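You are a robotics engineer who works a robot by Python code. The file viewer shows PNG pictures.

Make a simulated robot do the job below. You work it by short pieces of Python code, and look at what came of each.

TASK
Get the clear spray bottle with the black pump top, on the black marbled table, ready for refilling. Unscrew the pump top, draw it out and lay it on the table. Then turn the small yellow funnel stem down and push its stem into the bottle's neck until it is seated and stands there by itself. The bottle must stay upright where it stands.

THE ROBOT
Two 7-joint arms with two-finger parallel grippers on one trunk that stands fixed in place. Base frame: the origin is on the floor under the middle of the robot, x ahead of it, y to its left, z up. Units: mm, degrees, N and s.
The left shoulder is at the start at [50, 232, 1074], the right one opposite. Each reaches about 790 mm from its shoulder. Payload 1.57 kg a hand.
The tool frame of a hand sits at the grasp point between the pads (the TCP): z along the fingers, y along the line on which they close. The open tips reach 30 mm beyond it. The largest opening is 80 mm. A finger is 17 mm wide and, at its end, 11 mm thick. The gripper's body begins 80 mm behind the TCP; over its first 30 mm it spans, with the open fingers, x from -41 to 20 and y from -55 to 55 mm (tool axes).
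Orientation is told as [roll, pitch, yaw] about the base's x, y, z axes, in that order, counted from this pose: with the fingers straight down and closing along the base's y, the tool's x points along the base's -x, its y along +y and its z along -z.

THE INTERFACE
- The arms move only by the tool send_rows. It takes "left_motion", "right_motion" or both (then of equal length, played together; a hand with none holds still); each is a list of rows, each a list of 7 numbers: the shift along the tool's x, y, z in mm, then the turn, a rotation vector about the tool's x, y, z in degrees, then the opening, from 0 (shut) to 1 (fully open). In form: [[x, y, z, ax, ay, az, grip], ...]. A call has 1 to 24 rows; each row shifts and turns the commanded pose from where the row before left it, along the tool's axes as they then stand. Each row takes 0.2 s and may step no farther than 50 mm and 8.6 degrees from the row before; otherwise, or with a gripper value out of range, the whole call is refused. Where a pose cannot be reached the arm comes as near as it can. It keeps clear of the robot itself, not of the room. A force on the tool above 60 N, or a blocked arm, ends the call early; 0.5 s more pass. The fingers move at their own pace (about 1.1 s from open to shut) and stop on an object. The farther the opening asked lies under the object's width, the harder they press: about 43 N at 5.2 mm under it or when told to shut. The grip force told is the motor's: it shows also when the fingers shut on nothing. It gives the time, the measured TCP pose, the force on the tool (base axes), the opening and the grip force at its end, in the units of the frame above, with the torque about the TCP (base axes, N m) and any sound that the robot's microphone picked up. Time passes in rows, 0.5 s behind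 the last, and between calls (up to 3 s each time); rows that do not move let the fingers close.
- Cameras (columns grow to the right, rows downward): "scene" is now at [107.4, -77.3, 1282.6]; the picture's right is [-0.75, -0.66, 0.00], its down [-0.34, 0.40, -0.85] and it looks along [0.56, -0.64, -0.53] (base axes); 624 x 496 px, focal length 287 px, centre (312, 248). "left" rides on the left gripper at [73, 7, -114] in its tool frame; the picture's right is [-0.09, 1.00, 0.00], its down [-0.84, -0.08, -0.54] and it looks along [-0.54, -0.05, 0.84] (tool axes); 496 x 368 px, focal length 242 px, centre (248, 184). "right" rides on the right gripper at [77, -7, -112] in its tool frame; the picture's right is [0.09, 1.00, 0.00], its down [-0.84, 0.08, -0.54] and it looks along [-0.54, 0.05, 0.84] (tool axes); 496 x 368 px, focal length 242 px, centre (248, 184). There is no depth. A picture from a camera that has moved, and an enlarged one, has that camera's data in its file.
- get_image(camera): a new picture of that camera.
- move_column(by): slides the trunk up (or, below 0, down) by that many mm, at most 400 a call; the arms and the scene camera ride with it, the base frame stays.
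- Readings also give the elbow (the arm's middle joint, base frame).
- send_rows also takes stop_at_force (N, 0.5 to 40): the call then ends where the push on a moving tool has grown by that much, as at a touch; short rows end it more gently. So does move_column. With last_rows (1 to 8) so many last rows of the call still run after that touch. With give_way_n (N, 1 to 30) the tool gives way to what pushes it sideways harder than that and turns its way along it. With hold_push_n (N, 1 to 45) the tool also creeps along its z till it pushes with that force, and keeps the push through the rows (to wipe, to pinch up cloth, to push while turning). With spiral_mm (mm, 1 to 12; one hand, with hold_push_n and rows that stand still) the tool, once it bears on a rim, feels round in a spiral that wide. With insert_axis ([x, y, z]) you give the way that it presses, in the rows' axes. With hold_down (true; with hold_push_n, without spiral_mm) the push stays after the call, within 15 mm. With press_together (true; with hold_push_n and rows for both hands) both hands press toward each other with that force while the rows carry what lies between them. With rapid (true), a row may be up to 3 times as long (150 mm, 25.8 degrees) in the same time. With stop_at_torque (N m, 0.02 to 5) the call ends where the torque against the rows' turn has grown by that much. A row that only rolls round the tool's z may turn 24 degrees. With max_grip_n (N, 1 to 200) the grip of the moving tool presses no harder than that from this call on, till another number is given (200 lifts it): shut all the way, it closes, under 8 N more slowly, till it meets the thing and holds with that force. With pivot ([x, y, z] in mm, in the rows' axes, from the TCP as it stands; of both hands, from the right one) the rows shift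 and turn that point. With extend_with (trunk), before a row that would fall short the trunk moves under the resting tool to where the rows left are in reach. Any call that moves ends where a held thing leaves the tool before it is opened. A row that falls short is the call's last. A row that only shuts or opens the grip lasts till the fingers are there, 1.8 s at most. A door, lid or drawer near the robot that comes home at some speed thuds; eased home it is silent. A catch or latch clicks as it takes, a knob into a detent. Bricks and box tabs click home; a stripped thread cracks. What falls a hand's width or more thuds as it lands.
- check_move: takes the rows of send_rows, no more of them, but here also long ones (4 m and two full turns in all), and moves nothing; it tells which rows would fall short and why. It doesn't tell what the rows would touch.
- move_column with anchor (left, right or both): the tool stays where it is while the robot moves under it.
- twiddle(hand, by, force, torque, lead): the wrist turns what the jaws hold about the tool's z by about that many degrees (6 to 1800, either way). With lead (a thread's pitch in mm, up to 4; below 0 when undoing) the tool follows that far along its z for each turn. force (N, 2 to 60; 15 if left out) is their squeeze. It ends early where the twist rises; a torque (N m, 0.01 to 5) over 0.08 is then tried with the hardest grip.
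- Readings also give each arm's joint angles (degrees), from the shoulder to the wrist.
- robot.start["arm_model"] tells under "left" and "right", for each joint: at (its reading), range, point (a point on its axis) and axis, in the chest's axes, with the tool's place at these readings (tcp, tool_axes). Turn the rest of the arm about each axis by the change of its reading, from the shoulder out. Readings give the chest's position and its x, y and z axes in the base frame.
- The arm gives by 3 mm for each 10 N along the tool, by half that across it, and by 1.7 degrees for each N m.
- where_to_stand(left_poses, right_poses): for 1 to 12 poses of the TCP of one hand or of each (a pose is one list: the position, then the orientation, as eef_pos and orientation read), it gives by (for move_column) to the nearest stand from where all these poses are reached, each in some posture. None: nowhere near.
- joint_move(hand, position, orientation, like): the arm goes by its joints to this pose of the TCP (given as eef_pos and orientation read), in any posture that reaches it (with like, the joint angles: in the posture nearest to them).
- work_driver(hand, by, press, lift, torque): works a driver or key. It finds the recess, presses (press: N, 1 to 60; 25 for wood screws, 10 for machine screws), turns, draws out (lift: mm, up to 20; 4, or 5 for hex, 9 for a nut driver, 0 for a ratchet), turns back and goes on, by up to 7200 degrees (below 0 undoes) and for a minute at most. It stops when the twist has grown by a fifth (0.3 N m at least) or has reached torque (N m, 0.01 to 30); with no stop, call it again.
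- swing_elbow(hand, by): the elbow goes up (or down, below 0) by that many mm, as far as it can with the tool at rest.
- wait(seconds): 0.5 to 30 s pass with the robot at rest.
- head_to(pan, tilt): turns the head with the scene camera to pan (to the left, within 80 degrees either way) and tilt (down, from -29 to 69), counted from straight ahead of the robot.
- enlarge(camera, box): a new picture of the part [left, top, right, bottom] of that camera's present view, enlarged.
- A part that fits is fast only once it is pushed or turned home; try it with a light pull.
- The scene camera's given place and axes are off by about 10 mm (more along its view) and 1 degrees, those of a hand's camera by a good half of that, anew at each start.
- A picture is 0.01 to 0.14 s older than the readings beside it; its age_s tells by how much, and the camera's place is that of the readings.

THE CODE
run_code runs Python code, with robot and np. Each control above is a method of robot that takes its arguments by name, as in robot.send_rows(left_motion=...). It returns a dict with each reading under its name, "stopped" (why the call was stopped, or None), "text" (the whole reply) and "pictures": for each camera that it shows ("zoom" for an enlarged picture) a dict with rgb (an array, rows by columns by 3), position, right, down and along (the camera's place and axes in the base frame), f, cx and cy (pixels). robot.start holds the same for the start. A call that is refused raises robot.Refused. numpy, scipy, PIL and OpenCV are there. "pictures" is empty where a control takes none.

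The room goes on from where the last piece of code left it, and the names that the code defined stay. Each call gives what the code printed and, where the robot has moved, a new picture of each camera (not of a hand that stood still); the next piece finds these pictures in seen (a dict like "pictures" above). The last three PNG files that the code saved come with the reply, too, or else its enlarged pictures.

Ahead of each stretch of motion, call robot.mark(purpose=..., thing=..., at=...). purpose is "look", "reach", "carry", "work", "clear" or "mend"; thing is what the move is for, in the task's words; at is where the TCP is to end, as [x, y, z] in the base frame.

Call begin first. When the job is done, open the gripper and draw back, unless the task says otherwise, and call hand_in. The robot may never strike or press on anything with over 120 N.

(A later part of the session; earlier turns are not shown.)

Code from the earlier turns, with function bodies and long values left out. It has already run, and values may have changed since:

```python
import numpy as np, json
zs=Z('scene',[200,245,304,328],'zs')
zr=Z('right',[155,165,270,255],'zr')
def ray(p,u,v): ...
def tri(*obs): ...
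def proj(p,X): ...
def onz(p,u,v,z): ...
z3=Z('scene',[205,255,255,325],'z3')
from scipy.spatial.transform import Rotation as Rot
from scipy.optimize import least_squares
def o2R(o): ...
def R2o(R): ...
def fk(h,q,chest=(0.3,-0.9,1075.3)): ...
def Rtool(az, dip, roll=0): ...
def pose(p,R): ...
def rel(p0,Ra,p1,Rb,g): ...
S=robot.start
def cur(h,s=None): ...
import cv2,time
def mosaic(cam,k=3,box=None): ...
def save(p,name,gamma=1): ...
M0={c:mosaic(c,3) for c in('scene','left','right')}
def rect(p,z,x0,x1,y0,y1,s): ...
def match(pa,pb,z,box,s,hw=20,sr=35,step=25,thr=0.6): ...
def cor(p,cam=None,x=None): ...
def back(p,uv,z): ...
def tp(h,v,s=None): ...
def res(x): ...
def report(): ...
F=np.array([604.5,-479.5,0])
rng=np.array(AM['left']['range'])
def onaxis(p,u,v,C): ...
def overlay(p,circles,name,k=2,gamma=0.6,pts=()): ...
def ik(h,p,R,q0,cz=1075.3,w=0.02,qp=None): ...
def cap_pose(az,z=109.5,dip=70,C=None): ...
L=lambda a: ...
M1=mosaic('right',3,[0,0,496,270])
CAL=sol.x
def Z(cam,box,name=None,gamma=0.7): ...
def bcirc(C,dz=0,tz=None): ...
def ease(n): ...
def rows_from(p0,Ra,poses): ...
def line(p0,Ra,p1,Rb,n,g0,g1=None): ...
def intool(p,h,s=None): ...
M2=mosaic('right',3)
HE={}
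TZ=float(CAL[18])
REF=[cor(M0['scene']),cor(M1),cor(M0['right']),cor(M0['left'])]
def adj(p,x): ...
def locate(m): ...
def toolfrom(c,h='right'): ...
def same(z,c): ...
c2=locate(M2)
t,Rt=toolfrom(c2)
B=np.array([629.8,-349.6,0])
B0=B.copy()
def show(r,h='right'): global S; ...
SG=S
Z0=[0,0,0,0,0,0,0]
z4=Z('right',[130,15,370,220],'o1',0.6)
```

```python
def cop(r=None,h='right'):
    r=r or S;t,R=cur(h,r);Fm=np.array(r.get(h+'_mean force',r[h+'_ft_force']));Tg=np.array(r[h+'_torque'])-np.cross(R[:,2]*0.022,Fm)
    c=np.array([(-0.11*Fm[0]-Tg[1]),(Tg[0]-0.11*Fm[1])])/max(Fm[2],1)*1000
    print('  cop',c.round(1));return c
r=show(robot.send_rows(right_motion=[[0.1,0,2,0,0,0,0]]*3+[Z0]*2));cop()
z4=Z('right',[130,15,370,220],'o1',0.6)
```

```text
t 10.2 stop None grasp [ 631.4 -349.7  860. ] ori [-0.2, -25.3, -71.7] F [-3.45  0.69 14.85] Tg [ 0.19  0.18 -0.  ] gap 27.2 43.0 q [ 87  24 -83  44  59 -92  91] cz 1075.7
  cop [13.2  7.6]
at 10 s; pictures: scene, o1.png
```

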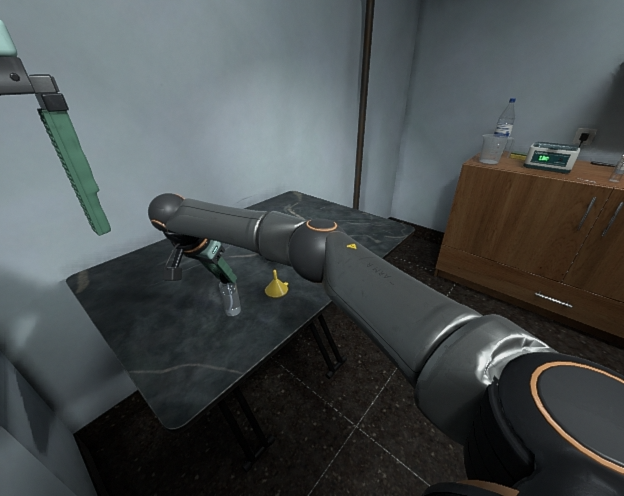

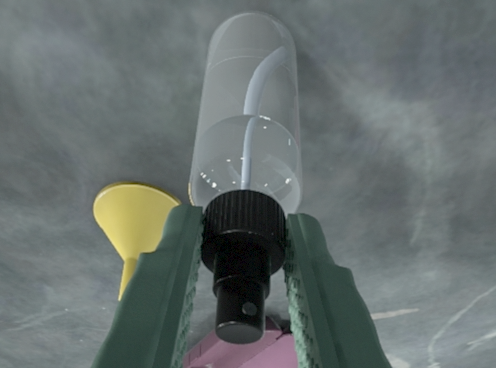

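```python
def jac(h,q,off=22.):
    p0,Ra,_=fk(h,q);g0=p0+Ra[:,2]*off;J=np.zeros((6,7))
    for i in range(7):
        d=np.array(q,float);d[i]+=0.01;p1,Rb,_=fk(h,d)
        J[:3,i]=(p1+Rb[:,2]*off-g0)/1000/np.radians(.01);J[3:,i]=Rot.from_matrix(Rb@Ra.T).as_rotvec()/np.radians(.01)
    return J
tg,Rg=cur('right',SG);J=jac('right',SG['right_joint angles'])
U6=np.array([1000]*3+[57.3]*3)
def datum(cmd_tool,g,ori,Fm,Tg):
    dp=np.array(g)-(tg+Rg[:,2]*22)-Rg@np.array(cmd_tool)
    return (J,np.r_[Fm,Tg],np.r_[dp,Rot.from_matrix(o2R(ori)@Rg.T).as_rotvec(degrees=True)])
DATA=[datum([1,0,4.05],[630.9,-349.5,860.],[0,-25.4,-71.8],[-.47,-.5,7.3],[.08,.07,0]),
      datum([1.3,0,10.05],[631.4,-349.7,860.],[-.2,-25.3,-71.7],[-3.45,.8,15],[.19,.18,0])]
def defl(J,w,k): return U6*(J@((J.T@w)/k))
def fitk():
    k0=np.log([700,700,400,400,100,100,100.])
    s=least_squares(lambda x:np.r_[np.concatenate([(defl(J,w,np.exp(x))-d)/np.array([.4]*3+[.15]*3) for J,w,d in DATA]),(x-k0)/1.0,(x[0]-x[1])/.2,(x[4]-x[5])/.5],k0)
    for J,w,d in DATA: print(defl(J,w,np.exp(s.x)),d)
    return np.exp(s.x)
K=fitk();print(K);print(defl(J,np.array([0,0,40,0,0,0]),K),J.T@np.array([0,0,40,0,0,0]))
```

```text
[ 0.87  0.07  4.5   0.09 -0.31 -0.12] [-0.33  0.92  3.94  0.15 -0.14  0.09]
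[-0.69  3.13  8.87  0.23 -0.02 -0.01] [-0.54  2.93  9.49  0.19  0.06  0.1 ]
[808.79 845.38 110.41  58.5  154.26  36.81  63.8 ]
[12.02  9.14 26.39  1.1  -3.28  0.94] [23.21  0.25  5.36  1.25 -3.97 -0.12  0.  ]
at 10 s; pictures: none, as the robot has not moved
```

```python
CMD={'right':(tg+Rg@np.array([1.3,0,10.05]),Rg.copy())}
def go(poses,h='right',**kw):
    rows=rows_from(*CMD[h],poses)
    r=robot.send_rows(**{h+'_motion':rows},**kw);CMD[h]=(np.array(poses[-1][0],float),poses[-1][1])
    return show(r,h)
def nudge(dp,drot=(0,0,0),n=3,g=0,still=2,h='right',off=22.,**kw):
    p0,Ra=CMD[h];Rb=Rot.from_rotvec(drot,degrees=True).as_matrix()@Ra
    p1=p0+Ra[:,2]*off+np.array(dp)-Rb[:,2]*off
    return go(line(p0,Ra,p1,Rb,n,g)+[(p1,Rb,g)]*still,h,**kw)
r=nudge([-0.6,-2.2,-9.5],[0.5,0.7,0]);cop()
z4=Z('right',[130,15,370,220],'o1',0.6)
```

```text
t 11.3 stop None grasp [ 631.2 -350.5  860.9] ori [-0.2, -25.2, -71.6] F [-2.29  1.87 29.33] Tg [0.08 0.07 0.04] gap 27.2 43.0 q [ 88  24 -86  43  61 -92  90] cz 1074.1
  cop [ 6.2 -4.1]
at 11 s; pictures: scene, o1.png
```

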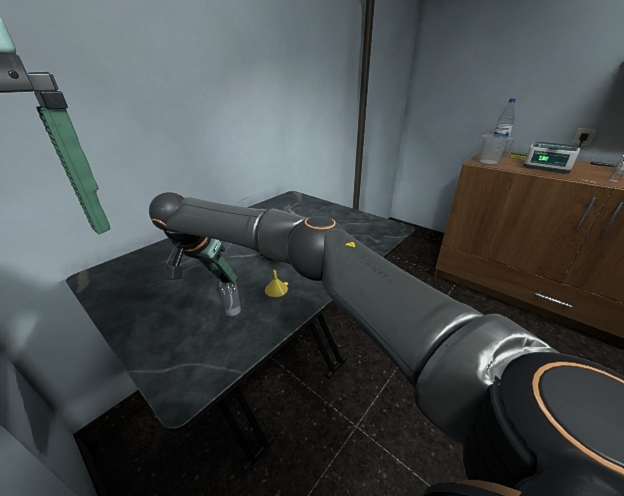

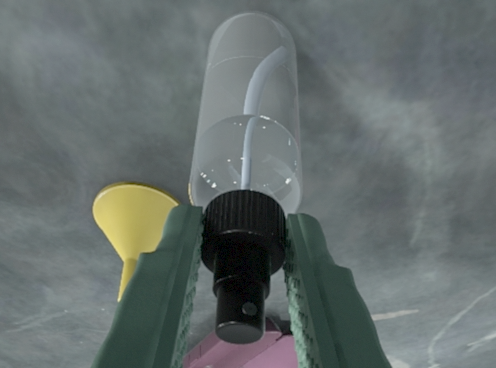

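```python
G0=tg+Rg[:,2]*22;AZ0=-71.8
RAD=np.array([0.98,-0.2,0])
def loaded(az,N,dz=0,g=0,e=(0,0,0)):
    a=np.radians(az);k=N/29.5
    R=Rot.from_euler('z',az-AZ0,degrees=True).as_matrix()@Rg
    R=Rot.from_rotvec(k*(0.5*np.array([-np.sin(a),np.cos(a),0])+0.6*np.array([.2,.98,0])),degrees=True).as_matrix()@R
    G=G0+[0,0,dz]+np.array(e)+k*(4.5*np.array([np.cos(a),np.sin(a),0])-1.6*RAD+[0,0,-19.1])
    return G-R[:,2]*22,R,g
r=go([loaded(AZ0,35),loaded(AZ0,40),loaded(AZ0+2,40),loaded(AZ0+4,40)]+[loaded(AZ0+6,40)]*3);cop()
z4=Z('right',[130,15,370,220],'o1',0.6)
```

```text
t 12.8 stop None grasp [ 631.1 -351.5  861.2] ori [0.0, -25.2, -66.4] F [-2.46  0.86 37.19] Tg [-0.12  0.21 -0.2 ] gap 27.2 43.2 q [ 87  27 -85  48  61 -90  87] cz 1074.9
  cop [ 1.6 -5.7]
at 13 s; pictures: scene, right, o1.png
```

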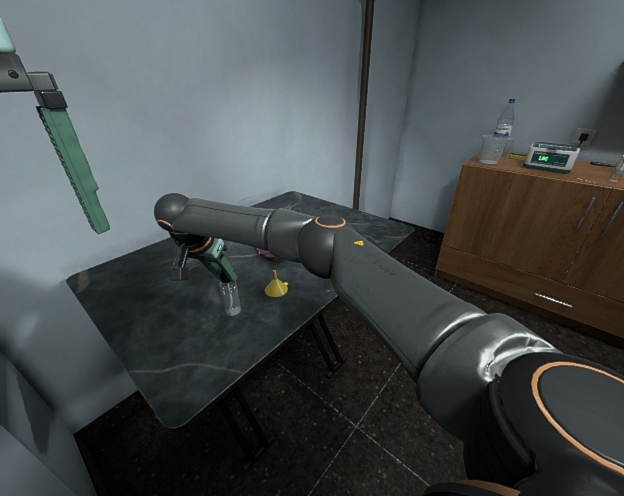

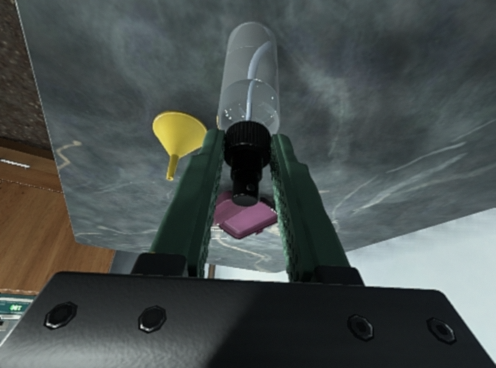

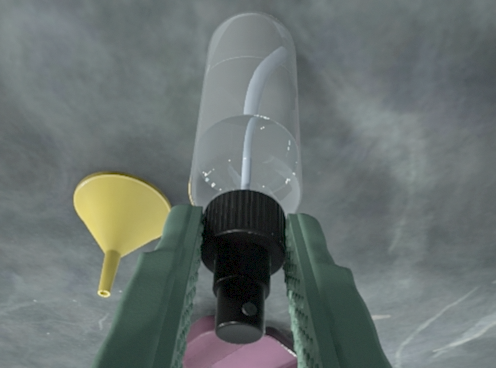

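```python
r=go([loaded(AZ0+a,40) for a in(9,14,19,23,25,25,25)]);cop()
z4=Z('right',[170,15,330,134],'o1',0.6)
```

```text
t 14.3 stop None grasp [ 633.2 -350.4  860.4] ori [0.1, -25.7, -47.2] F [-2.69 -0.89 38.03] Tg [-0.05  0.32 -0.14] gap 27.2 42.7 q [ 86  35 -84  61  61 -84  74] cz 1074.9
  cop [-0.7  1.3]
at 14 s; pictures: scene, right, o1.png
```

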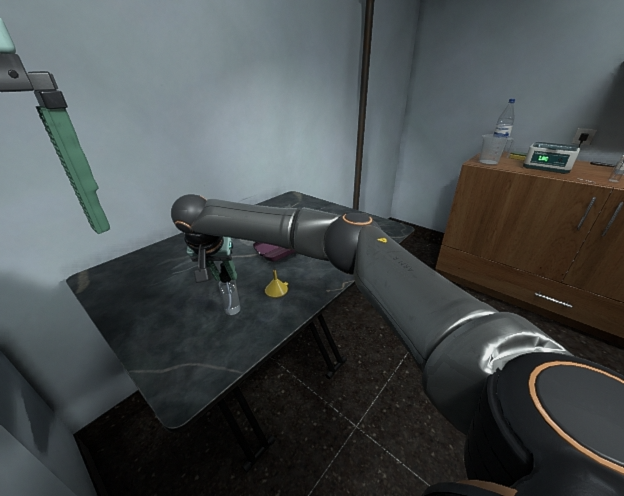

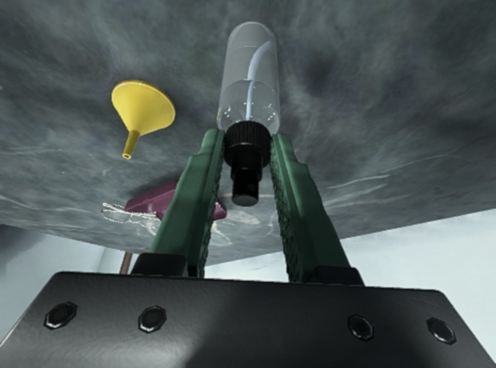

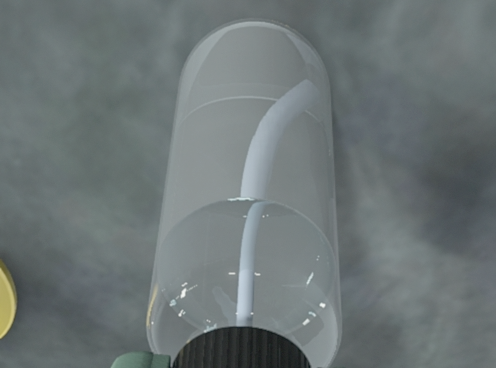

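```python
ra=mosaic('right',6,[205,15,295,215]);sa=Z('scene',[190,250,280,322],'sa',0.6)
r=go([loaded(AZ0+a,40,e=(-0.5,0,0)) for a in(29,36,44,52,60,67,71,71,71)]);cop()
rb=mosaic('right',6,[205,15,295,215]);sb=Z('scene',[190,250,280,322],'sb',0.6)
save(np.hstack([ra['rgb'],rb['rgb']]),'o1',0.6)
```

```text
t 16.4 stop None grasp [ 635.3 -347.1  860.5] ori [0.3, -25.6, -1.1] F [-3.06 -0.41 33.6 ] Tg [-0.19  0.25 -0.17] gap 27.2 42.8 q [ 84  46 -80  68  74 -70  24] cz 1074.9
  cop [ 2.6 -4.3]
at 16 s; pictures: scene, right, sa.png, sb.png, o1.png
```

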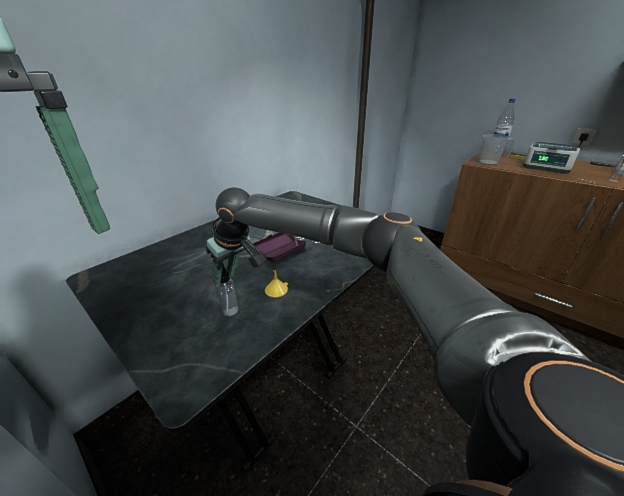

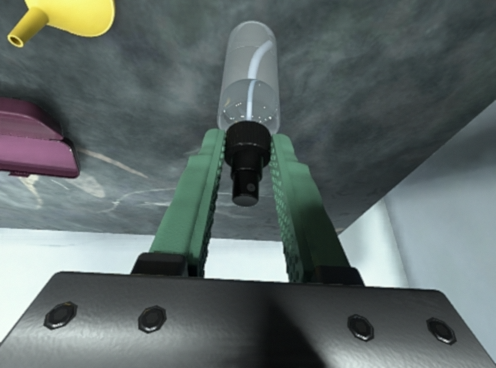

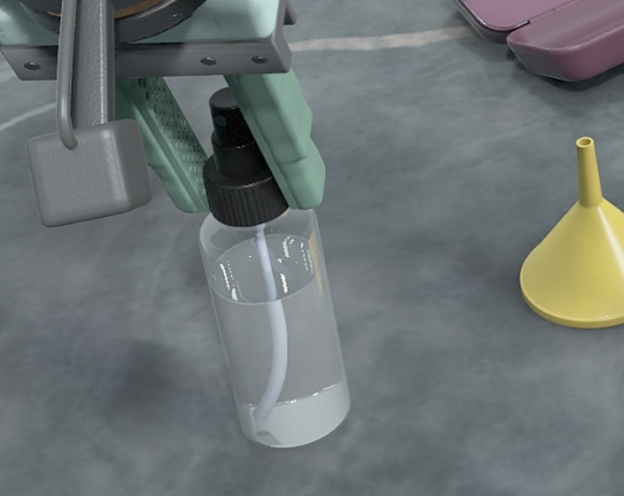

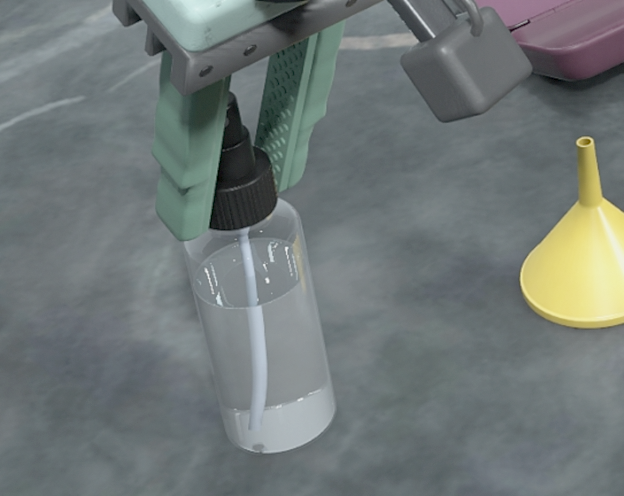

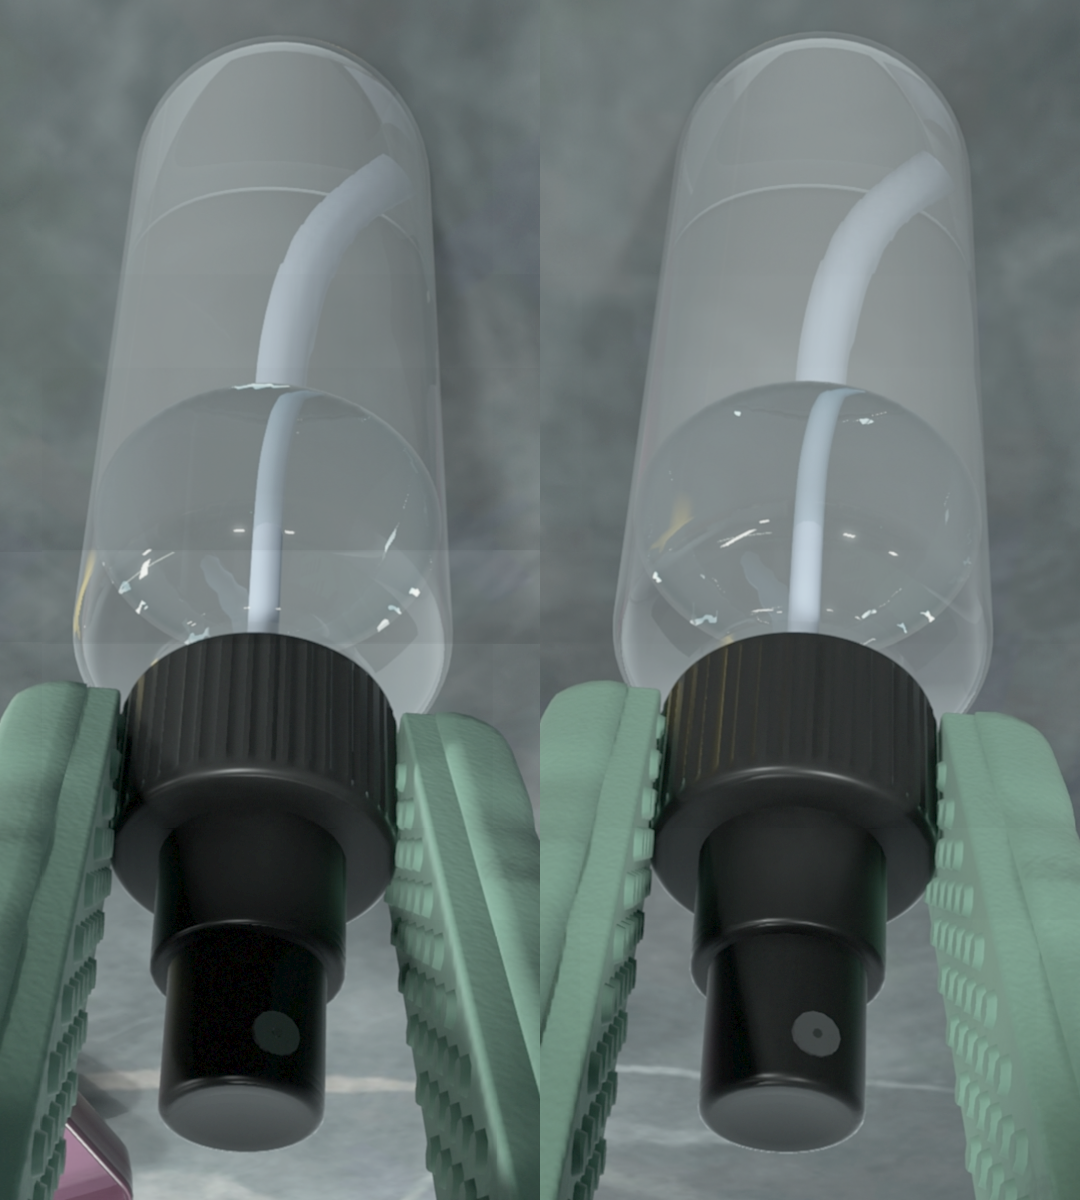

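```python
from scipy.ndimage import shift as ndshift, gaussian_filter
def sub(a,b,box,sr=8,pre=(0,0)):
    A=np.log(np.asarray(a['rgb']).astype('float32').mean(2)+10);Bm=np.log(np.asarray(b['rgb']).astype('float32').mean(2)+10)
    A=gaussian_filter(A,1)-gaussian_filter(A,5);Bm=gaussian_filter(Bm,1)-gaussian_filter(Bm,5)
    x0,y0,x1,y1=box
    r=cv2.matchTemplate(Bm[y0-sr+pre[1]:y1+sr+pre[1],x0-sr+pre[0]:x1+sr+pre[0]],A[y0:y1,x0:x1],cv2.TM_CCOEFF_NORMED)
    r=cv2.resize(r,None,fx=10,fy=10,interpolation=cv2.INTER_LANCZOS4);_,v,_,(u,w)=cv2.minMaxLoc(r)
    return round((u+.5)/10-.5-sr+pre[0],1),round((w+.5)/10-.5-sr+pre[1],1),round(v,2)
for n,bx in dict(base=(190,20,400,100),ring=(170,175,310,215),tube=(290,150,410,250),liq=(130,375,420,440),collar=(140,620,380,700),step=(150,900,345,990),top=(155,1070,330,1160)).items(): print(n,sub(ra,rb,bx))
for n,bx in dict(base=(245,415,345,455),liq=(220,285,315,310),collar=(222,208,275,235)).items(): print(n,sub(sa,sb,bx,8,(-14,5)))
def crop(p,X,w=60,h=110,s=8):
    c=cor(p,'scene');u,v=proj(c,X);d=(np.array(X)-c['position'])@c['along'];k=s*d/c['f']
    M=np.array([[k,0,w*s/2-k*u],[0,k,h*s/2-k*v]]);return cv2.warpAffine(np.asarray(p['rgb']).astype('uint8'),M,(w*s,h*s),flags=cv2.INTER_CUBIC)
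save(np.hstack([crop(z3,B+[0,0,TZ+90]),crop(sb,B+[4.5,3,TZ+90])]),'o1',0.6)
```

```text
base (0.2, -3.8, 0.88)
ring (-0.2, -3.0, 0.97)
tube (0.6, -3.0, 0.87)
liq (2.2, -5.2, 0.54)
collar (0.2, -0.3, 0.91)
step (0.6, -0.3, 0.77)
top (0.2, -0.4, 0.71)
base (-15.4, 5.4, 0.93)
liq (-16.1, 4.6, 0.6)
collar (-13.3, 3.5, 0.79)
at 16 s; pictures: o1.png
```

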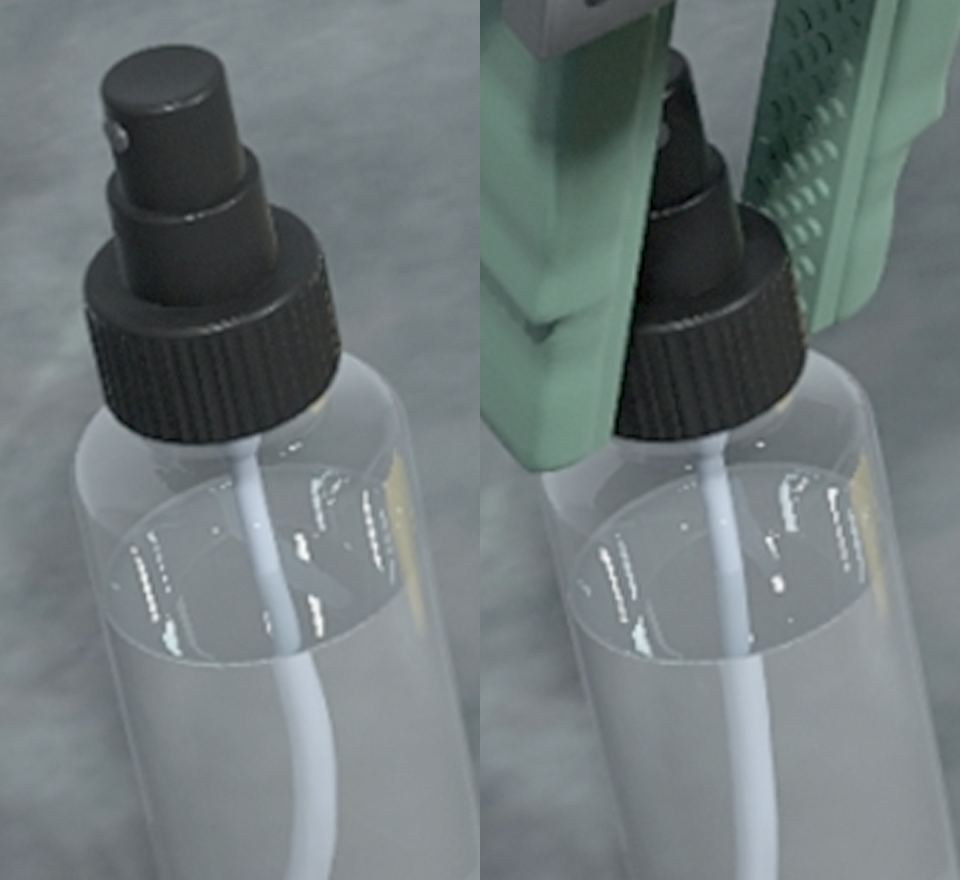

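```python
DL=np.array([np.cos(np.radians(-54.5)),np.sin(np.radians(-54.5)),0])
B1=B0-DL*27
for cz in(870,900,930):
    def f(q):
        p,R,_=fk('left',q,(0.3,-0.9,cz));return np.r_[p+R[:,2]*30-(B0+[0,0,802]),50*(R[2,1]),5*(R[2,0]-1),0.001*(q[4]+50)]
    s=least_squares(f,[85,-22,-90,35,-50,0,-30],bounds=(rng[:,0],rng[:,1]));p,R,pts=fk('left',s.x,(0.3,-0.9,cz))
    print(cz,'short',np.linalg.norm(s.fun[:3]).round(1),s.x,p,R[:,2],R[:,0])
    for dip in(65,60):
        q=np.array([110,25,-110,45,80,-95,90.])
        for az in[-70,-55,-10,35,50]:
            q,e=ik('right',*cap_pose(az,114,dip,B1),q,cz);print('   ',dip,az,q,e)
    q,e=ik('right',*cap_pose(-10,235,65,B1),q,cz);print('   lift',q,e)
RL=Rtool(-54.5,0)
for bk in(50,55,60,70):
    pl=B0+[0,0,1075]-DL*bk;pm=pl-DL*90
    print(bk,robot.check_move(left_motion=rows_from(*cur('left'),[(pm,RL,1),(pl,RL,1)]))['text'])
```

```text
870 short 24.4 [ 83.31 -23.   -90.02  35.42  -0.25  -4.   -95.17] [ 598.33 -305.32  805.69] [ 0.58 -0.81 -0.07] [ 0.04 -0.06  1.  ]
    65 -70 [ 115.25   15.51 -105.85   32.2    84.78 -102.79   79.71] 0.0
    65 -55 [ 117.31   24.11 -104.01   47.27   85.3   -98.54   72.61] 0.0
    65 -10 [117.12  39.35 -96.96  62.84  90.29 -87.72  32.52] 0.0
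    65 35 [111.74  39.61 -87.43  47.98 102.28 -90.62 -23.64] 0.0
    65 50 [110.73  33.86 -85.41  33.49 105.15 -96.35 -45.5 ] 0.0
    60 -70 [ 116.08   17.05 -107.66   39.44   82.4  -102.06   84.32] 0.0
    60 -55 [ 118.38   25.79 -105.89   54.39   82.45  -97.02   77.31] 0.0
    60 -10 [118.25  43.2  -98.54  70.93  87.72 -83.05  36.94] 0.0
    60 35 [111.03  44.68 -86.98  55.12 103.93 -85.36 -21.75] 0.0
    60 50 [109.56  39.13 -84.3   40.65 108.18 -92.15 -43.51] 0.0
   lift [126.19  20.28 -96.53  25.59  92.7  -99.01  13.65] 0.0
900 short 26.9 [ 80.4  -23.   -90.03  35.07  -0.39  -4.   -97.37] [ 596.85 -303.51  807.56] [ 0.58 -0.81 -0.1 ] [ 0.06 -0.08  1.  ]
    65 -70 [ 113.47   19.33 -106.05   40.28   84.84 -100.65   84.89] 0.0
    65 -55 [ 115.19   26.83 -104.57   52.98   84.8   -96.11   76.41] 0.0
    65 -10 [114.79  41.71 -98.06  67.4   89.35 -84.49  34.99] 0.0
    65 35 [108.93  42.71 -88.3   53.61 102.41 -86.81 -21.96] 0.0
    65 50 [107.64  38.02 -86.01  41.28 105.93 -92.34 -43.02] 0.0
    60 -70 [ 114.15   20.01 -107.96   45.83   82.15 -100.07   88.84] 0.0
    60 -55 [ 116.21   28.03 -106.55   59.22   81.64  -94.75   80.9 ] 0.0
    60 -10 [116.01  45.27 -99.89  74.95  86.38 -79.82  39.37] 0.0
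    60 35 [108.29  47.4  -88.1   59.9  103.97 -81.42 -20.68] 0.0
    60 50 [106.53  42.56 -85.2   46.87 108.9  -88.08 -42.14] 0.0
   lift [124.23  27.8  -95.89  40.46  92.43 -96.4   21.19] 0.0
930 short 30.3 [ 77.55 -23.   -90.03  34.59  -0.42  -4.   -99.62] [ 594.83 -301.06  809.72] [ 0.58 -0.8  -0.13] [ 0.07 -0.1   0.99]
    65 -70 [ 111.37   21.96 -106.5    45.87   84.56  -98.27   88.8 ] 0.0
    65 -55 [ 112.93   28.89 -105.31   57.37   84.07  -93.53   79.6 ] 0.0
    65 -10 [112.44  43.6  -99.33  71.08  88.23 -81.15  37.15] 0.0
    65 35 [106.18  45.13 -89.34  57.96 102.37 -82.96 -20.87] 0.0
    65 50 [104.67  41.   -86.85  46.75 106.44 -88.42 -41.72] 0.0
    60 -70 [ 111.97   22.15 -108.46   50.52   81.64  -97.87   92.52] 0.0
    60 -55 [ 113.9    29.73 -107.37   63.01   80.64  -92.35   84.06] 0.0
    60 -10 [ 113.74   46.91 -101.42   78.2    84.85  -76.46   41.62] 0.0
    60 35 [105.59  49.56 -89.34  63.66 103.86 -77.45 -20.05] 0.0
    60 50 [103.6   45.14 -86.23  51.47 109.41 -84.1  -41.55] 0.0
   lift [121.96  32.63 -95.89  49.87  91.91 -93.69  25.91] 0.0
50 left hand would fall short: row 2 (row 2: the arm would meet the other arm; short by 60.0 mm and 0.0 degrees; no clear posture reaches the last pose from here; with extend_with the robot looks for a place from which the rows are in reach)
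55 left hand would fall short: row 2 (row 2: the arm would meet the other arm; short by 55.0 mm and 0.0 degrees; the last pose is in reach with the trunk moved by -50.0 mm; with extend_with the robot looks for a place from which the rows are in reach)
60 left hand would fall short: row 2 (row 2: the arm would meet the other arm; short by 51.0 mm and 0.0 degrees; the last pose is in reach with the trunk moved by -50.0 mm; with extend_with the robot looks for a place from which the rows are in reach)
70 left hand would fall short: row 2 (row 2: the arm would meet the other arm; short by 39.0 mm and 0.0 degrees; the last pose is in reach with the trunk moved by -50.0 mm; with extend_with the robot looks for a place from which the rows are in reach)
at 16 s; pictures: scene
```

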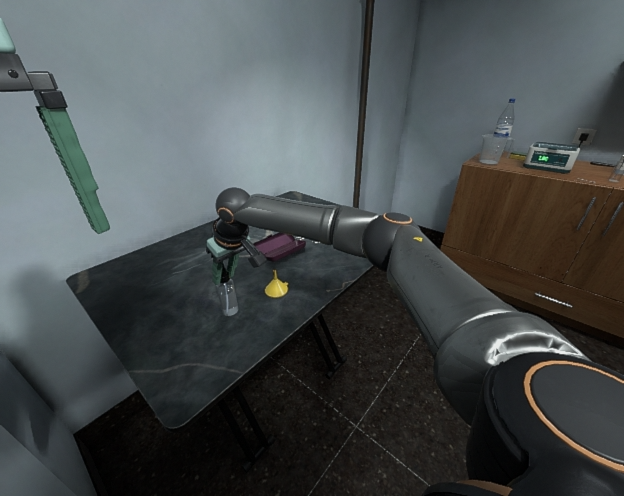

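```python
r=go([loaded(AZ0+a,N,e=e) for a,N,e in[(71,48,(-1.5,0,0)),(71,56,(-2.2,0,0)),(71,61,(-2.6,0,0)),(74,61,(-2.8,0,0)),(78,61,(-3,-.3,0))]+[(81,61,(-3,-.5,0))]*3]);cop()
rc=mosaic('right',6,[205,15,295,215])
BX=dict(base=(190,20,400,100),ring=(170,175,310,215),tube=(290,150,410,250),liq=(130,375,420,440),collar=(140,620,380,700),top=(155,1070,330,1160))
for n,bx in BX.items(): print(n,sub(rb,rc,bx))
```

```text
t 18.1 stop None grasp [ 636.7 -345.   860.2] ori [0.4, -26.8, 8.5] F [-2.2  -2.16 49.63] Tg [-0.18  0.12 -0.27] gap 27.2 43.6 q [ 84  48 -81  67  80 -66  11] cz 1073.8
  cop [2.4 1.2]
base (-8.3, 8.4, 0.07)
ring (-8.3, 1.2, 0.07)
tube (-8.3, -5.0, 0.26)
liq (-2.5, -4.8, 0.62)
collar (-0.2, 0.8, 0.93)
top (1.2, 5.2, 0.74)
at 18 s; pictures: scene, right, 204_zoom.png, 205_zoom.png, 206_zoom.png
```

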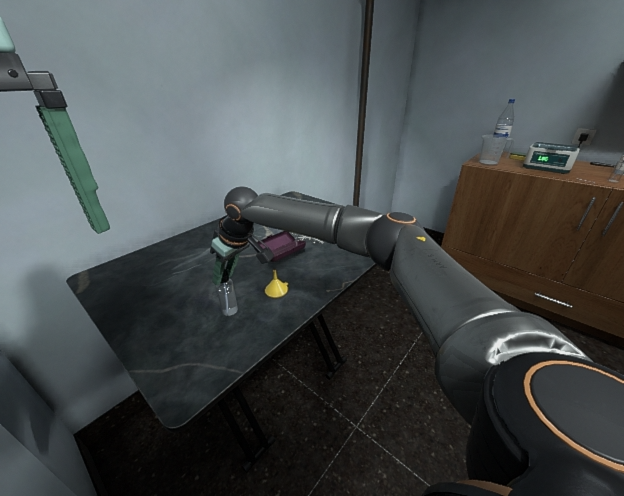

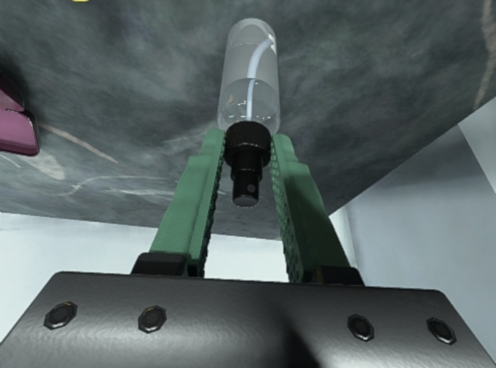

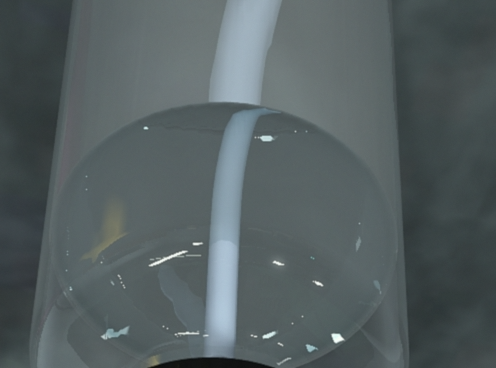

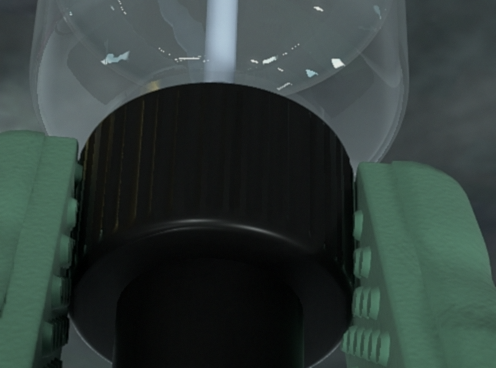

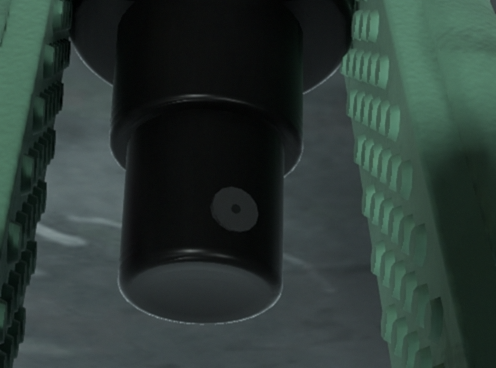

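```python
t1,R1=cur('right')
robot.mark(purpose='mend',thing='spray bottle that turns with its pump top',at=L(t1))
r=go(line(*CMD['right'],t1+[0,0,-0.3],R1,5,0)+[(t1+[0,0,-0.3],R1,0)]*2);cop()
z4=Z('scene',[190,250,280,322],'o1',0.6)
```

```text
t 19.6 stop None grasp [ 635.3 -344.2  860.5] ori [0.9, -26.4, 8.4] F [ 0.22  0.02 -0.61] Tg [-0.01  0.06  0.02] gap 27.2 42.7 q [ 84  49 -80  69  80 -67  12] cz 1074.3
  cop [-82.7 -11.5]
at 20 s; pictures: scene, left, o1.png
```

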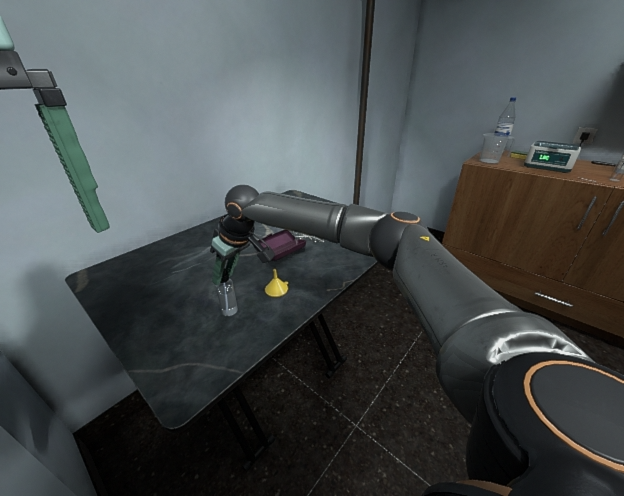

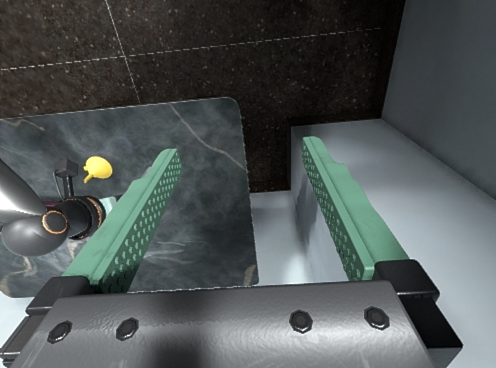

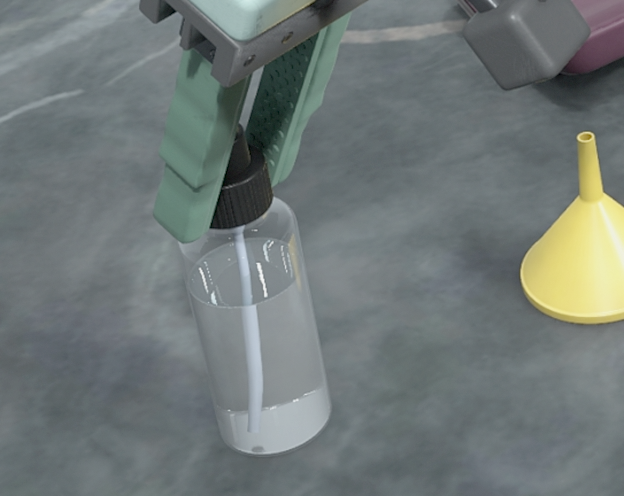

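```python
RL=Rtool(-54.5,4.5);PL=B0+[0,0,803]-RL[:,2]*56
robot.mark(purpose='reach',thing='spray bottle, to hold it with the left hand',at=L(PL))
r=show(robot.move_column(by=-190,anchor='right'));show(r,'left')
z4=Z('scene',[170,160,310,272],'o1',0.6)
def bez(p0,c,p1,Ra,Rb,n,g0,g1=None,rs=1.0):
    g1=g0 if g1 is None else g1;rv=Rot.from_matrix(Ra.T@Rb).as_rotvec();out=[]
    for s in ease(n):
        u=min(1,s/rs)
        out.append(((1-s)**2*np.array(p0)+2*s*(1-s)*np.array(c)+s*s*np.array(p1),Ra@Rot.from_rotvec(rv*u).as_matrix(),g0+(g1-g0)*s))
    return out
print(Rot.from_matrix(cur('left')[1].T@RL).as_rotvec(degrees=True))
print(robot.check_move(left_motion=rows_from(*cur('left'),[(PL-RL[:,2]*70+[0,0,25],RL,1),(PL,RL,1)]))['text'])
```

```text
t 22.9 stop None grasp [ 635.8 -343.7  861.7] ori [0.9, -26.6, 8.4] F [-0.1 -0.2 -0.4] Tg [0.01 0.   0.  ] gap 27.2 43.1 q [105  40 -76  54  84 -89   5] cz 884.1
t 22.9 stop None grasp [404.2 -73.4 974.6] ori [0.0, 0.1, 0.0] F [-0.4 -0.6 -1.2] Tg [-0.02 -0.04 -0.02] gap 79.9 0.2 q [ 134  -17  -94   32  -52  115 -124] cz 884.1
[ 90.23  46.39 -97.44]
every row is in reach
at 23 s; pictures: scene, left, o1.png
```

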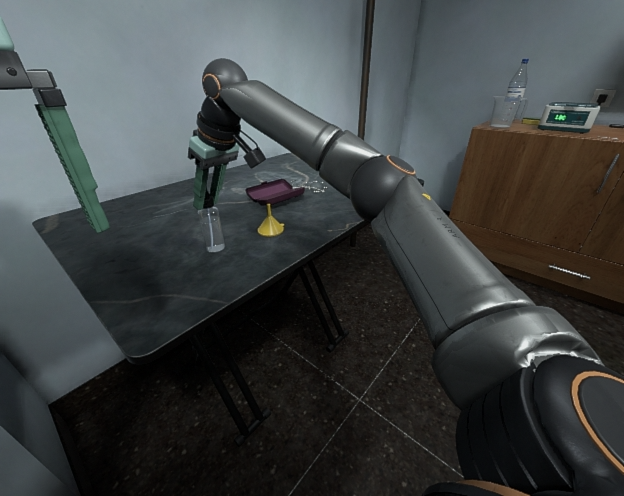

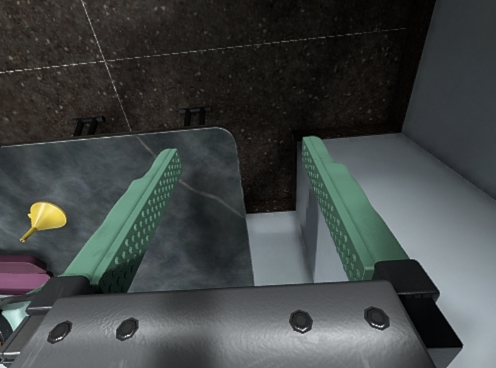

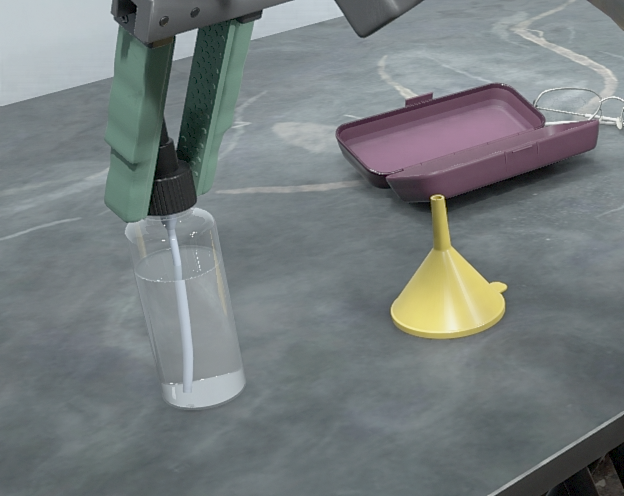

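```python
from scipy.spatial import cKDTree
def boxpts(lo,hi,s=8):
    g=[np.linspace(a,b,max(2,int((b-a)/s)+1)) for a,b in zip(lo,hi)]
    return np.stack(np.meshgrid(*g),-1).reshape(-1,3)
def handpts(p,R,g,h='right',fingers=True):
    w=g*40;P=[boxpts((-41,-55,-110),(20,55,-80)),boxpts((-41,-45,-125),(22,45,-110))]
    if fingers:P+=[boxpts((-8.5,w,-80),(8.5,w+12,30)),boxpts((-8.5,-w-12,-80),(8.5,-w,30))]
    th=np.linspace(0,2*np.pi,20)
    for z in range(-250,-115,12):P.append(np.c_[40*np.cos(th),40*np.sin(th),np.full(20,z)])
    P.append(boxpts((-15,-15,-30),(15,15,0))@HE[h][1].T+([77,-7,-112] if h=='right' else [73,7,-114]))
    P.append(boxpts((30,-10,-165),(85,10,-135)))
    return np.vstack(P)@R.T+p
def clear_table(P):
    m=(P[:,0]>445)&(P[:,1]<-85);return round(float((P[m,2]-TZ).min()),1) if m.any() else None
def gapto(P,Q): return round(float(cKDTree(P).query(Q)[0].min()),1)
CMD['left']=cur('left');CMD['right']=cur('right')
PL=B0+[0,0,801]-RL[:,2]*56
pl=bez(CMD['left'][0],PL-RL[:,2]*130+[0,0,25],PL,CMD['left'][1],RL,24,1,60/80,rs=0.95)
HR=handpts(*cur('right'),27/80)
print([(clear_table(handpts(*x,'left')),gapto(HR,handpts(*x,'left'))) for x in pl])
rows=rows_from(*CMD['left'],pl);print(np.linalg.norm(np.array(rows)[:,3:6],axis=1).max())
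print(robot.check_move(left_motion=rows)['text'])
for ex in(1,2,3,5): print(ex,robot.check_move(left_motion=rows[:-1]+[[0,0,rows[-1][2]+ex,0,0,0,1]])['text'][:150])
HL=handpts(PL,RL,.5,'left')
print([(az,gapto(HL,handpts(*cap_pose(az,110,65,B1),.5))) for az in range(-70,50,10)])
```

```text
[(321.7, 206.2), (313.8, 203.6), (303.8, 197.9), (202.2, 185.8), (183.0, 173.1), (173.5, 160.0), (139.1, 146.2), (121.5, 132.7), (108.5, 119.2), (96.5, 106.8), (85.8, 97.8), (76.6, 92.7), (68.8, 91.9), (62.6, 80.6), (57.7, 69.6), (54.1, 59.8), (49.1, 51.2), (41.0, 45.5), (34.8, 41.8), (30.3, 39.6), (27.2, 39.6), (25.0, 40.4), (23.2, 41.0), (21.9, 41.9)]
8.161130895719571
every row is in reach
1 every row is in reach
2 every row is in reach
3 left hand would fall short: row 24 (row 24: joint 2 at its end (1 is at the shoulder); short by 4.0 mm and 0.0 degrees; the last pose is in reach with
5 left hand would fall short: row 24 (row 24: joint 2 at its end (1 is at the shoulder); short by 6.0 mm and 0.0 degrees; no clear posture reaches the l
[(-70, 25.4), (-60, 23.7), (-50, 23.2), (-40, 26.6), (-30, 35.5), (-20, 34.9), (-10, 34.5), (0, 34.5), (10, 35.4), (20, 37.4), (30, 38.8), (40, 36.4)]
at 23 s; pictures: scene
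```

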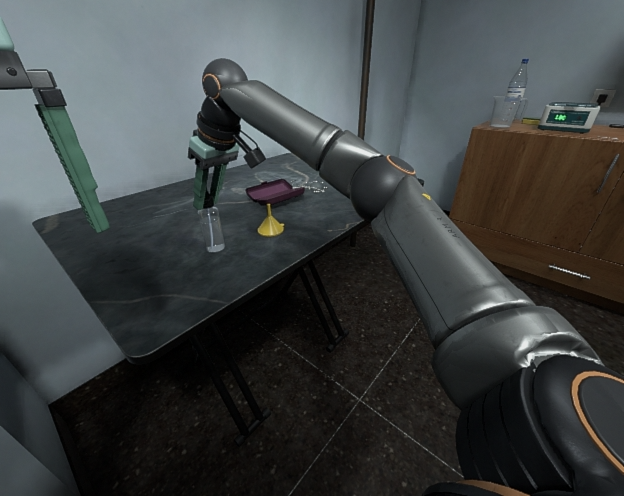

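```python
r=go(pl,'left');show(r);print(PL,cur('left')[0])
z4=Z('scene',[150,170,270,266],'o1',0.6)
zl1=Z('left',[130,60,370,238],'o2',0.6)
```

```text
t 28.6 stop None grasp [ 611.6 -323.4  802.5] ori [-1.6, 85.5, 124.0] F [-0.7  0.3 -0.3] Tg [-0.03 -0.04  0.01] gap 60.3 0.1 q [ 82 -24 -92  34 -12  -4 -83] cz 883.7
t 28.6 stop None grasp [ 634.9 -344.1  861. ] ori [0.9, -26.6, 8.3] F [-1.1  1.  -0.4] Tg [-0.01 -0.02 -0.01] gap 27.2 43.0 q [105  40 -76  54  84 -89   5] cz 883.7
[ 597.38 -304.15  805.39] [ 598.8 -305.6  804.2]
at 29 s; pictures: scene, left, o1.png, o2.png
```

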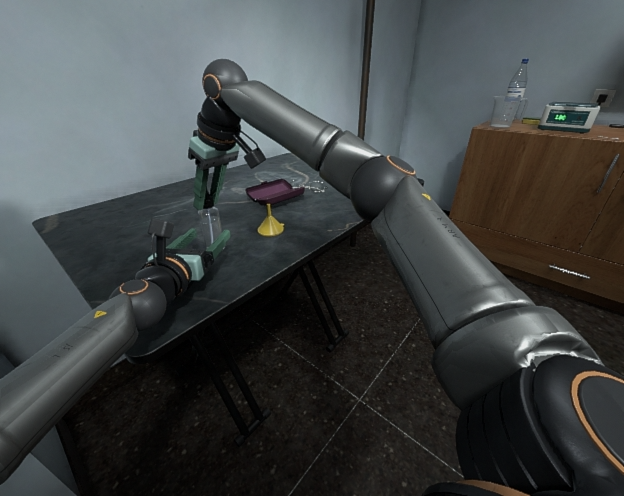

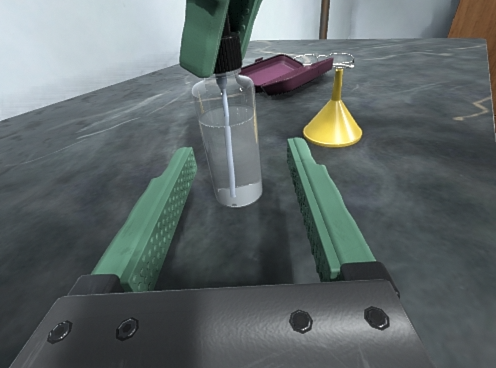

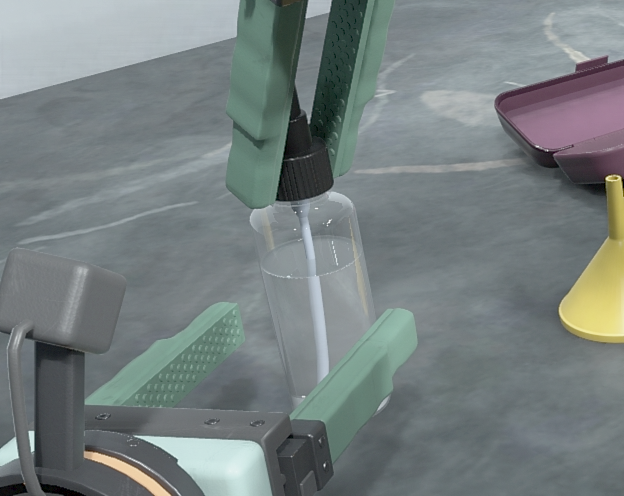

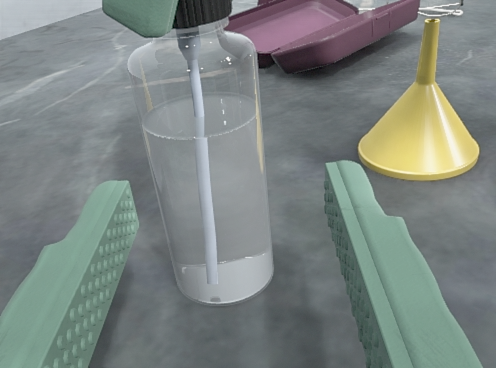

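```python
def hc(z,h=None,s=None):
    h=h or z['cam'];t,R=cur(h,s);q=dict(z);q['position']=t+R@HE[h][0];q['right'],q['down'],q['along']=(R@HE[h][1]).T;return q
ML=mosaic('left',4,[150,0,390,230])
Bn=np.array([634.5,-344.1,0])
overlay(hc(ML),bcirc(Bn)+[(F+[0,0,TZ],31.7),(F+[0,0,TZ+68.5],3.5)],'o1',k=1,pts=[tp('left',[8.5,31.2,30]),tp('left',[8.5,-31.2,30]),tp('left',[-8.5,-31.2,30])])
print(cur('left')[1],cur('right')[1])
```

```text
[[ 0.04 -0.81  0.58]
 [-0.07 -0.58 -0.81]
 [ 1.   -0.   -0.08]] [[-0.88 -0.15  0.44]
 [-0.13  0.99  0.08]
 [-0.45  0.01 -0.89]]
at 29 s; pictures: o1.png
```

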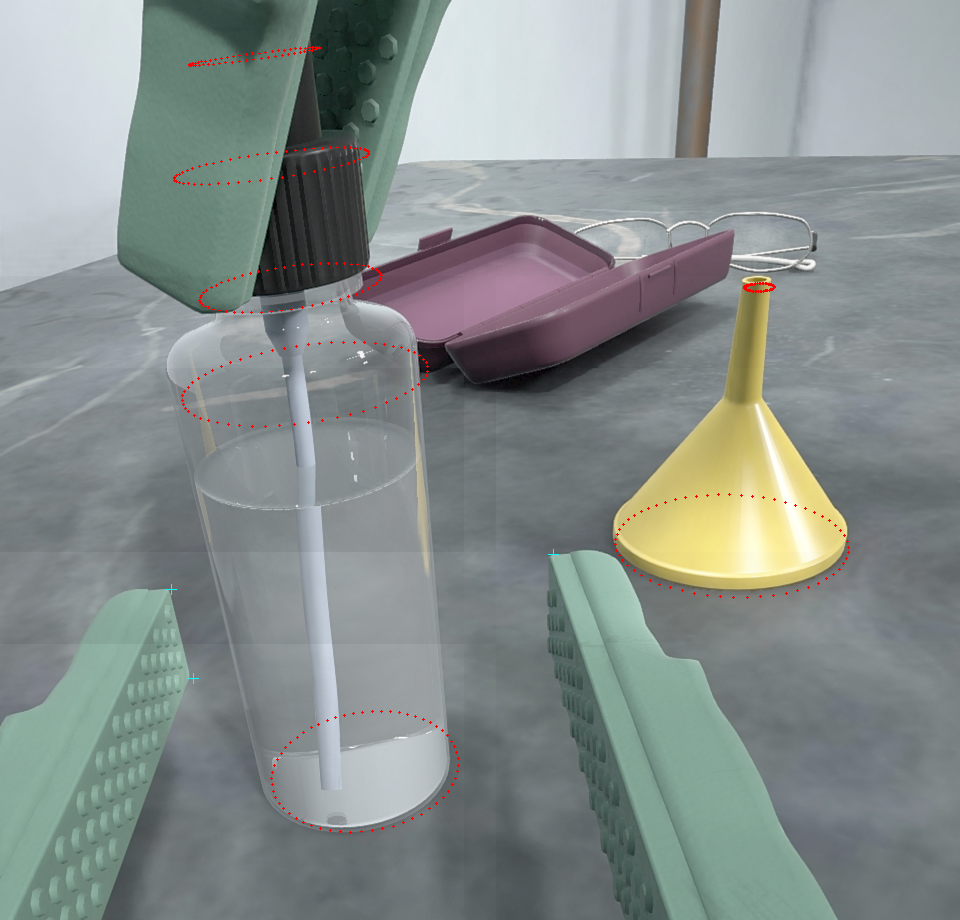

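```python
def grasp(h='right',src=None):
    t,R=src or CMD[h];return t+R[:,2]*22
CMD['right']=cur('right');CMD['left']=cur('left')
G1=grasp()+[-21.2,15.0,-0.8];DIP=63.4
def cp(az,G,g,dip=None):
    R=Rtool(az,dip or DIP,180);return np.array(G)-R[:,2]*22,R,g
def arc(az0,az1,Ga,Gb,n,g0,g1=None):
    g1=g0 if g1 is None else g1
    return [cp(az0+(az1-az0)*s,np.array(Ga)+(np.array(Gb)-Ga)*s,g0+(g1-g0)*s) for s in ease(n)]
print(G1)
for az in(-65,-55,-40,-30,-20):
    print(az,robot.check_move(right_motion=rows_from(*CMD['right'],arc(8.3,az,grasp(),G1,12,0)))['text'][:200])
for az in(50,45,40):
    print(az,robot.check_move(right_motion=rows_from(*CMD['right'],arc(8.3,-10,grasp(),G1,4,0)+arc(-10,az,G1,G1+[0,0,6],12,0)))['text'][:200])
```

```text
[ 613.7  -329.14  860.23]
-65 every row is in reach
-55 every row is in reach
-40 every row is in reach
-30 every row is in reach
-20 every row is in reach
50 every row is in reach
45 every row is in reach
40 every row is in reach
at 29 s; pictures: scene
```

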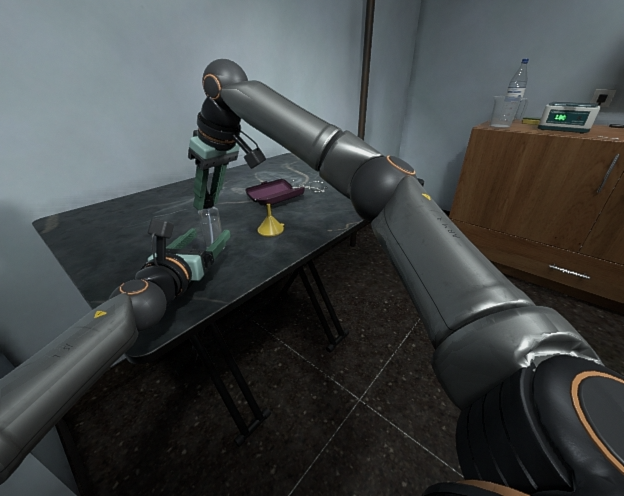

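```python
ms=mosaic('scene',5,[120,90,290,310]);c=cor(ms)
im=(255*(ms['rgb']/255.)**0.6).astype('uint8')
for h in('left','right'):
    t,R=cur(h)
    P=np.vstack([boxpts((-15,-15,-30),(15,15,0),30)@HE[h][1].T+([77,-7,-112] if h=='right' else [73,7,-114]),boxpts((30,-10,-165),(85,10,-135),60)])@R.T+t
    for i,(u,v) in enumerate(proj(c,P)): cv2.circle(im,(int(u),int(v)),2,(255,0,0) if i<8 else (0,255,255),-1)
save(im,'o1')
HL=handpts(*cur('left'),.75,'left')
print([gapto(HL,handpts(p_,R_,.35)) for p_,R_,_ in arc(8.3,-65,grasp(),G1,12,0)])
```

```text
[41.6, 41.0, 40.4, 39.9, 39.5, 39.2, 32.2, 25.5, 22.6, 21.5, 21.3, 20.8]
at 29 s; pictures: o1.png
```

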